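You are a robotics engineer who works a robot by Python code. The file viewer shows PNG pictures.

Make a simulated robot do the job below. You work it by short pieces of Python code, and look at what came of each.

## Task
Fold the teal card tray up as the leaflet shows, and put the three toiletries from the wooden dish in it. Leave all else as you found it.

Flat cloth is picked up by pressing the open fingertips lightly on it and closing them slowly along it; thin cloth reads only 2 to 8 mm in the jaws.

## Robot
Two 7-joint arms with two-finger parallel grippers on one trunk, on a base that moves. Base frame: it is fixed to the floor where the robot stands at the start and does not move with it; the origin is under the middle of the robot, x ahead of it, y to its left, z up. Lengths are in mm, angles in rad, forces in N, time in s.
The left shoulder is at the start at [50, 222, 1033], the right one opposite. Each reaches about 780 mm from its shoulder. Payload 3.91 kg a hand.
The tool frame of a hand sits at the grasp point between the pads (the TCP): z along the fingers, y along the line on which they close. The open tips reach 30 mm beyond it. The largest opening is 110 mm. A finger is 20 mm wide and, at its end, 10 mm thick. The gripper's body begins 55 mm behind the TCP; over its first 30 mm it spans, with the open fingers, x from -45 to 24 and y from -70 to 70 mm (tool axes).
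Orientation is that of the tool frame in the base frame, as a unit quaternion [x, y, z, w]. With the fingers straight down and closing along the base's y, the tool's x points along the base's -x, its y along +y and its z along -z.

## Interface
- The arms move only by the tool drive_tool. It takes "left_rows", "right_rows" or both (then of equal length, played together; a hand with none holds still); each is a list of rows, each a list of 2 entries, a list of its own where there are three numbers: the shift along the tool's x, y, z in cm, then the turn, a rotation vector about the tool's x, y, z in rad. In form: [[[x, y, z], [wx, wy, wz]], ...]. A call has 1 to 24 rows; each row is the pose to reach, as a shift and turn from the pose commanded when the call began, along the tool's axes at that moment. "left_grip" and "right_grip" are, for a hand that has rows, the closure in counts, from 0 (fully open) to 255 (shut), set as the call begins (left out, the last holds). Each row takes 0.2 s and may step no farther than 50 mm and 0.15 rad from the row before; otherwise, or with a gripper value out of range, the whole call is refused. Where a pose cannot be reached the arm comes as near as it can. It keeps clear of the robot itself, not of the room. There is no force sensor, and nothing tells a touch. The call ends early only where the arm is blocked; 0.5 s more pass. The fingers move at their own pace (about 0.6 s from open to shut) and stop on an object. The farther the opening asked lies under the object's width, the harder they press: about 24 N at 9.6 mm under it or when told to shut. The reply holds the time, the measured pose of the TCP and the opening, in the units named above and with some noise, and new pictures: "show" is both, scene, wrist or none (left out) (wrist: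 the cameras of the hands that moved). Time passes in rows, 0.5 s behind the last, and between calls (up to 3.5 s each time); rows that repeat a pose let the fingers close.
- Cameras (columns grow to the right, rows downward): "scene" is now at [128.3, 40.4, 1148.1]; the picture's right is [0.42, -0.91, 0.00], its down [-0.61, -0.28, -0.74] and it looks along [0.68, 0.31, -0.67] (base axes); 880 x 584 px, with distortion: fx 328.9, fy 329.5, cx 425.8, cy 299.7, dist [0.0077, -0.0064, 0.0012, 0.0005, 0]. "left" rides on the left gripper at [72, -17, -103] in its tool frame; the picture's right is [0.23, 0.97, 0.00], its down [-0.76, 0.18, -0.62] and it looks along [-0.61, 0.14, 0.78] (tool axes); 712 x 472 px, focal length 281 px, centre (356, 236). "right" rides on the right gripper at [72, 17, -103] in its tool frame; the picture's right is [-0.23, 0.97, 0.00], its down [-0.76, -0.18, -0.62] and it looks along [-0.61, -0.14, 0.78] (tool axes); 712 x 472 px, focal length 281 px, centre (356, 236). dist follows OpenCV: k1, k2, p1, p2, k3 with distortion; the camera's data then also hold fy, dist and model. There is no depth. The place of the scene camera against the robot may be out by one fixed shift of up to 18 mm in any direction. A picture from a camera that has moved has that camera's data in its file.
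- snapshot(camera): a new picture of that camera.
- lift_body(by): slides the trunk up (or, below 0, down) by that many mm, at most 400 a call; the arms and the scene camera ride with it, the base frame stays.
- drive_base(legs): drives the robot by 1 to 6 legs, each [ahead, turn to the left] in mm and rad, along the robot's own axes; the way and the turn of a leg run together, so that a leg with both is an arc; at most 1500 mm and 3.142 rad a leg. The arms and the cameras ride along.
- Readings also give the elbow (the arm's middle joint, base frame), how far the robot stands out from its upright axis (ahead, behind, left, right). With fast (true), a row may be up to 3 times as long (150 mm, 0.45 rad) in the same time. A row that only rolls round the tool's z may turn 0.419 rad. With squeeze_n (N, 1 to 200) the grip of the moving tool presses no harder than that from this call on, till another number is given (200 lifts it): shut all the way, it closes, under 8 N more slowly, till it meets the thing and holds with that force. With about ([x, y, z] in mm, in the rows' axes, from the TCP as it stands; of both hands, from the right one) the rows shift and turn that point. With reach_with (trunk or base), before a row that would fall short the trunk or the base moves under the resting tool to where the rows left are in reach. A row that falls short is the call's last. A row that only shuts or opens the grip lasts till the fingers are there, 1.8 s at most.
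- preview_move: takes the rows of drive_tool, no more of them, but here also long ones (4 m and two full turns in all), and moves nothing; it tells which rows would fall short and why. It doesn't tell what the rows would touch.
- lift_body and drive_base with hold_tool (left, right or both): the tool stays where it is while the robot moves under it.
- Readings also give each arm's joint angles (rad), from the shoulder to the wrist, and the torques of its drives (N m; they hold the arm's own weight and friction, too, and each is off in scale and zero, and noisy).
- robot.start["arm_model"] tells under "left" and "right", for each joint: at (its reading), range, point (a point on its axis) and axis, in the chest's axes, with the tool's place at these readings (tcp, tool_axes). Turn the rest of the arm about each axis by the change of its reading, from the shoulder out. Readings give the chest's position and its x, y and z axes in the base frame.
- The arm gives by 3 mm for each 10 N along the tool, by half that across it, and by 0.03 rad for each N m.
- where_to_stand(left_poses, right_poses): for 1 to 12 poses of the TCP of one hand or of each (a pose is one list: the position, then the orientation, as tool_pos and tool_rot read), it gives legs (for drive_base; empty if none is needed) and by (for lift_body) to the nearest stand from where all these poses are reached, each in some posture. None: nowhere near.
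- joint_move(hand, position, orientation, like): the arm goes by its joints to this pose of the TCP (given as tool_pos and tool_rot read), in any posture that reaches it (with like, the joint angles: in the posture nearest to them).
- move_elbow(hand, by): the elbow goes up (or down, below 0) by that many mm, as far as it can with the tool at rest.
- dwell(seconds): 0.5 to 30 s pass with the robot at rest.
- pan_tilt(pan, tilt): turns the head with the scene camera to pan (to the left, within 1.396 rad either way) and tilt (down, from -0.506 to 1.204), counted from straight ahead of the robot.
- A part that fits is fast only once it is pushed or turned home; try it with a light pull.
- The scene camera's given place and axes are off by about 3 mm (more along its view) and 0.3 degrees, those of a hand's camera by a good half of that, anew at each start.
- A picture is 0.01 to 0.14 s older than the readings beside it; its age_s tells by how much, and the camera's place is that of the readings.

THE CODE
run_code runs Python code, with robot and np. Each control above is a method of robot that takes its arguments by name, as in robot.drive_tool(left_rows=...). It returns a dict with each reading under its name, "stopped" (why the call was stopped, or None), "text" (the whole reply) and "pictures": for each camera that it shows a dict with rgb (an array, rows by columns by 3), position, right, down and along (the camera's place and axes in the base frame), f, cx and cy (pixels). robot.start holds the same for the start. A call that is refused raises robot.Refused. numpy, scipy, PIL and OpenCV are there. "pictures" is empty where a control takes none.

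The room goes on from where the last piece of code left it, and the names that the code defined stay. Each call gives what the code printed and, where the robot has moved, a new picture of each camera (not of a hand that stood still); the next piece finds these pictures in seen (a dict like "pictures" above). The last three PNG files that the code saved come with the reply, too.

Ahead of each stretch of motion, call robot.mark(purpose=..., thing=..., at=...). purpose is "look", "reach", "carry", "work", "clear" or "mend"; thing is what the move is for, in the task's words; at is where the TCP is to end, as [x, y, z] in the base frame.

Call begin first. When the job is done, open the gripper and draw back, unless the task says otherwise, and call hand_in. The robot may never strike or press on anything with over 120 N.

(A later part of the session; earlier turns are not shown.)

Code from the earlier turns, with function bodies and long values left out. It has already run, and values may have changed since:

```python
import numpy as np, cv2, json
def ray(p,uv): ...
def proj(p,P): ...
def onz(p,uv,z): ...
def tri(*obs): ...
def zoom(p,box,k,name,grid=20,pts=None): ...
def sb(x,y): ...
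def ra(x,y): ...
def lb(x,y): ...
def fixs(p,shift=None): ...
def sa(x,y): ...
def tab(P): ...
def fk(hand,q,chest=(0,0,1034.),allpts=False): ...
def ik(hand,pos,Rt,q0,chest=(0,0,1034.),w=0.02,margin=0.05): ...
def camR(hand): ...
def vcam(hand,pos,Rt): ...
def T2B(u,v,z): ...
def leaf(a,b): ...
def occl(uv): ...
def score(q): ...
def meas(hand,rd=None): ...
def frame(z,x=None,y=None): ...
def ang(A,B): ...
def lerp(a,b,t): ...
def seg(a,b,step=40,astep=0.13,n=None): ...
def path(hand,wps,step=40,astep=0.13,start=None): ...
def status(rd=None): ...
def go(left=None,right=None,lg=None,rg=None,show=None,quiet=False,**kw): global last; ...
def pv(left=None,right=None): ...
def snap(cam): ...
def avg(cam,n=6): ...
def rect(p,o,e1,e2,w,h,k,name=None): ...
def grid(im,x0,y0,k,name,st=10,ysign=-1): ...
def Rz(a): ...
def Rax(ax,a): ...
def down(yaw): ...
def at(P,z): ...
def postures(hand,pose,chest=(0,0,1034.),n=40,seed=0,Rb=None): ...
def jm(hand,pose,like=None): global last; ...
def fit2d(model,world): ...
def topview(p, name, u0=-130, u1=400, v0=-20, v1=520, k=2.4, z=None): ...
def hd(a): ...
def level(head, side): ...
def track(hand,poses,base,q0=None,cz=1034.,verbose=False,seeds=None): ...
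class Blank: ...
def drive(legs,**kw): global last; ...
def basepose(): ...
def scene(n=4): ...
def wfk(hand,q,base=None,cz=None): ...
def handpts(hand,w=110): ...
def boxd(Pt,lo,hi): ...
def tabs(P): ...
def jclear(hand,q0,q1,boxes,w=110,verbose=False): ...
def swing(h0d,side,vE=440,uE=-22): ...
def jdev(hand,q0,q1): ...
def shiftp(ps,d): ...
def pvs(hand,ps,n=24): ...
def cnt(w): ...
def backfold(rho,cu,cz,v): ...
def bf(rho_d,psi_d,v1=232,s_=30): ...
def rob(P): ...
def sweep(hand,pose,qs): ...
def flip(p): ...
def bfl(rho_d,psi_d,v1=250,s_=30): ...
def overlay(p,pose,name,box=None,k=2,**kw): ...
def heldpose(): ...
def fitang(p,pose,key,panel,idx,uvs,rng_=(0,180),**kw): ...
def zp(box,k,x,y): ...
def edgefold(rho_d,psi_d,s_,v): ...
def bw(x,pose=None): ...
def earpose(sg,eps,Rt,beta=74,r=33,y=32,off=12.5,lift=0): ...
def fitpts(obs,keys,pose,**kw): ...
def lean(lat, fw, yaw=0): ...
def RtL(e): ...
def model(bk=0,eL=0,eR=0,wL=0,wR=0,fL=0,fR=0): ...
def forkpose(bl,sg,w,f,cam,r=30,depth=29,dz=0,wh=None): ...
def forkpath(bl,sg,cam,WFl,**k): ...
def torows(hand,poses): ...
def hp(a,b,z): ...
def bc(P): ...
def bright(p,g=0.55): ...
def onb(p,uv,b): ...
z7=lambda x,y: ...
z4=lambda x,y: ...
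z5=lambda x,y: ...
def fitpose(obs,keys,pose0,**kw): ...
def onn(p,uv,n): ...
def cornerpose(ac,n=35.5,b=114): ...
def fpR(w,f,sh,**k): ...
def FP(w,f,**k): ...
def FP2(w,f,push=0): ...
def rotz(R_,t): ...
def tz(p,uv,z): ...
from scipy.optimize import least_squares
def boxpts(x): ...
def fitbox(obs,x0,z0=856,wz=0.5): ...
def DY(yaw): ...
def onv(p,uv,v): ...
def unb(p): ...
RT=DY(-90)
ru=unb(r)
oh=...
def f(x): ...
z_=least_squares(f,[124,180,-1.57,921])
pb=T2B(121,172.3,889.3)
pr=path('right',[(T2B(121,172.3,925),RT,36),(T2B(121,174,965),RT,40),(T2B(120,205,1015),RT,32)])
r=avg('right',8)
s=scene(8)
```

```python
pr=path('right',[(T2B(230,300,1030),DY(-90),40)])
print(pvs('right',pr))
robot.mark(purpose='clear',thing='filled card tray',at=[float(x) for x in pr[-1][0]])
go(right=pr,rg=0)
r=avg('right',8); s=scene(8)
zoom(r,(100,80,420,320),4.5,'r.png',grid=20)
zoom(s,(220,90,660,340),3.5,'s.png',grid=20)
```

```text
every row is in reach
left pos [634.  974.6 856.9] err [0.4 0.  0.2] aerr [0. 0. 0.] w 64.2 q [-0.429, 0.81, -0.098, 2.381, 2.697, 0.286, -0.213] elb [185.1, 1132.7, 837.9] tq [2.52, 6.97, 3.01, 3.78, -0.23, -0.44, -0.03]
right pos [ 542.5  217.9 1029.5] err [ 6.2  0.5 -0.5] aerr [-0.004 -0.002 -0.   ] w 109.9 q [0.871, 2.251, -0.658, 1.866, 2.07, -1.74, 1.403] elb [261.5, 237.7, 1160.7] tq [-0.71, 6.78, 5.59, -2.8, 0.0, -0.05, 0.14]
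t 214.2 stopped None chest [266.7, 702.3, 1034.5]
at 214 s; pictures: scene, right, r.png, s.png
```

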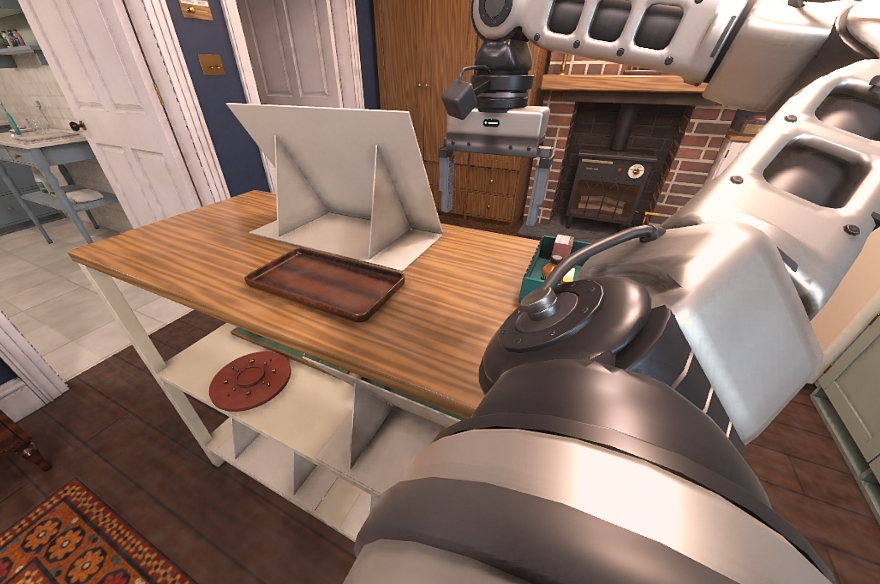

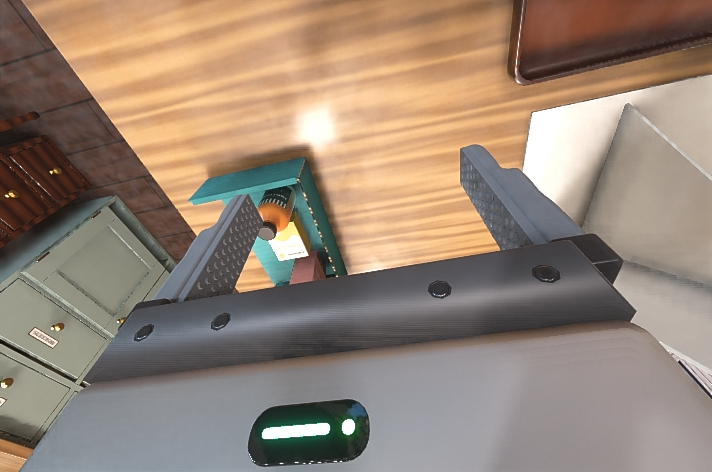

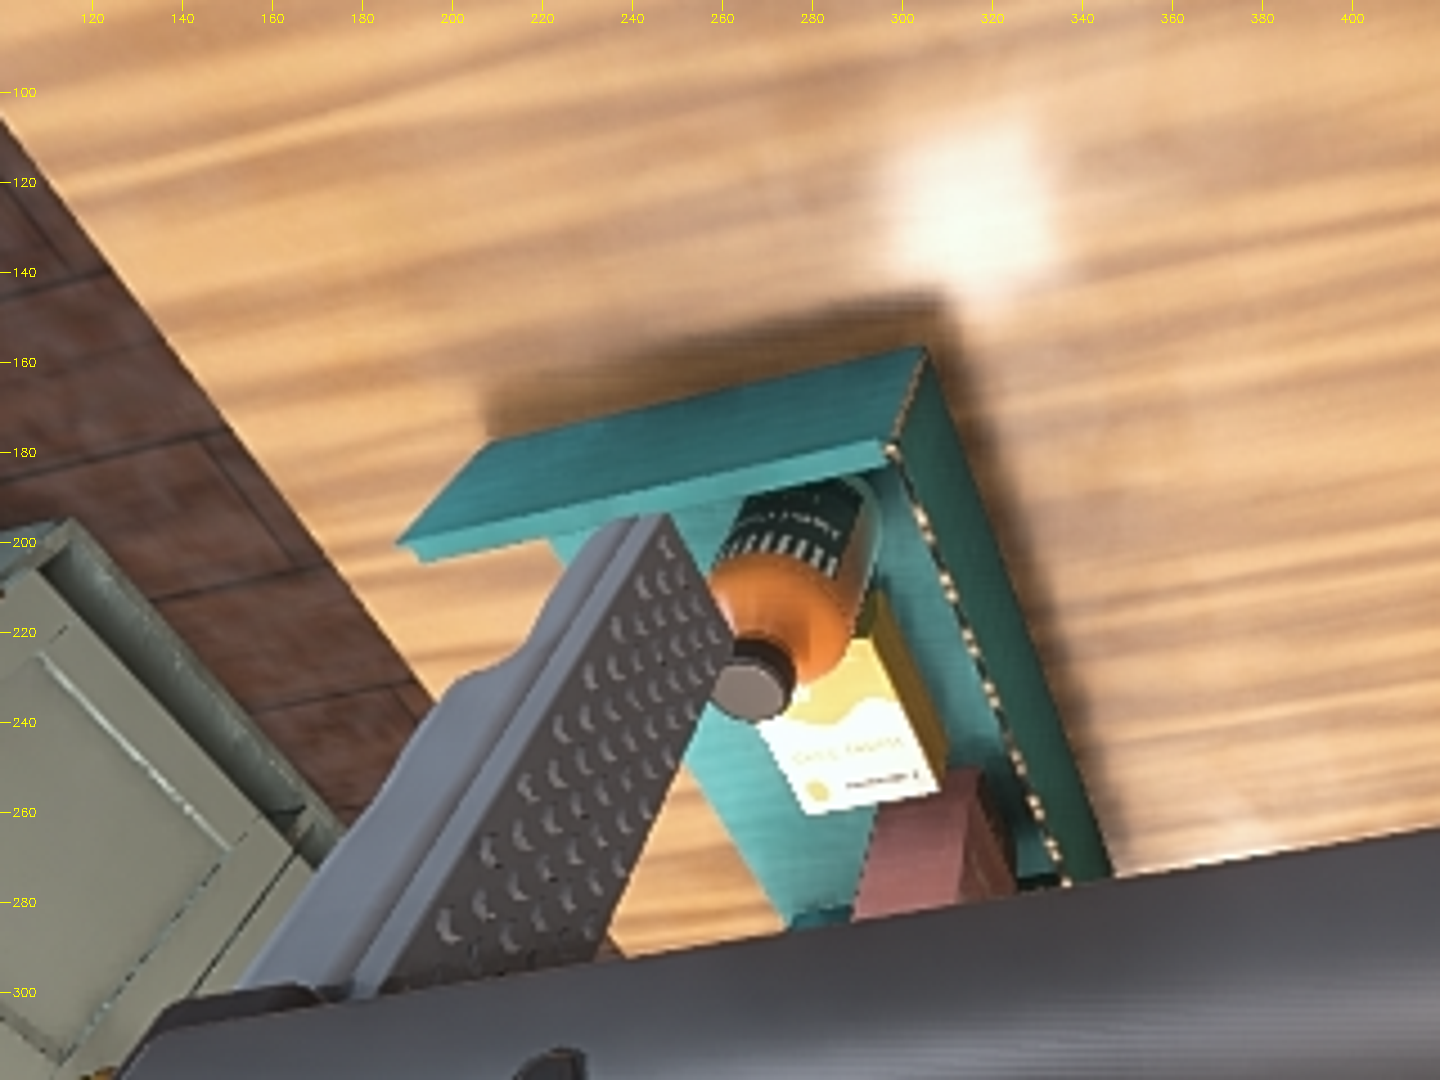

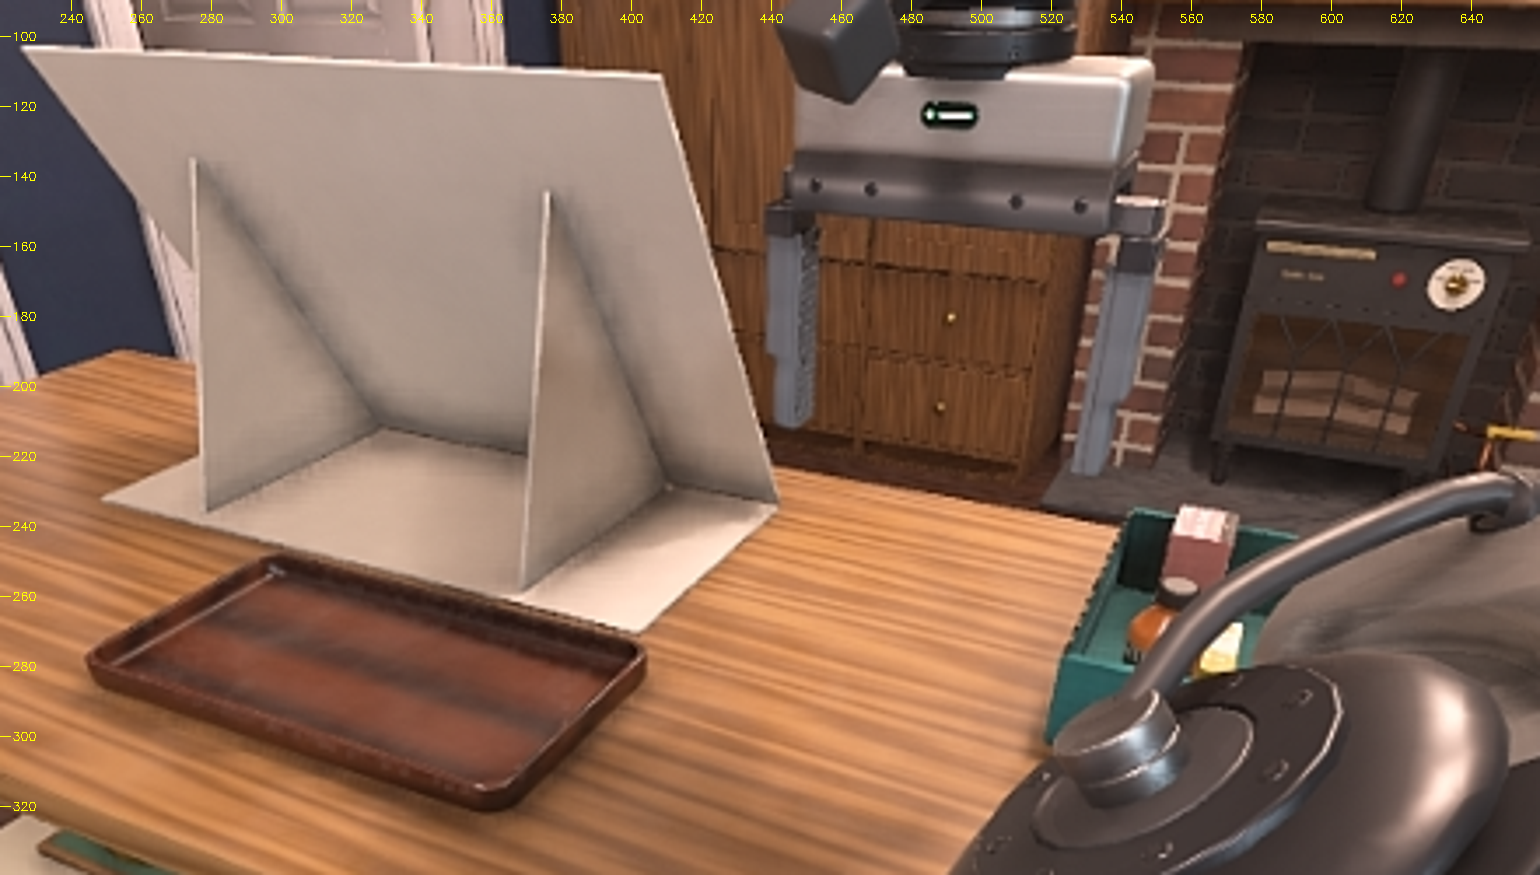

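Request:
hand_in()

```text
Handed in.
```

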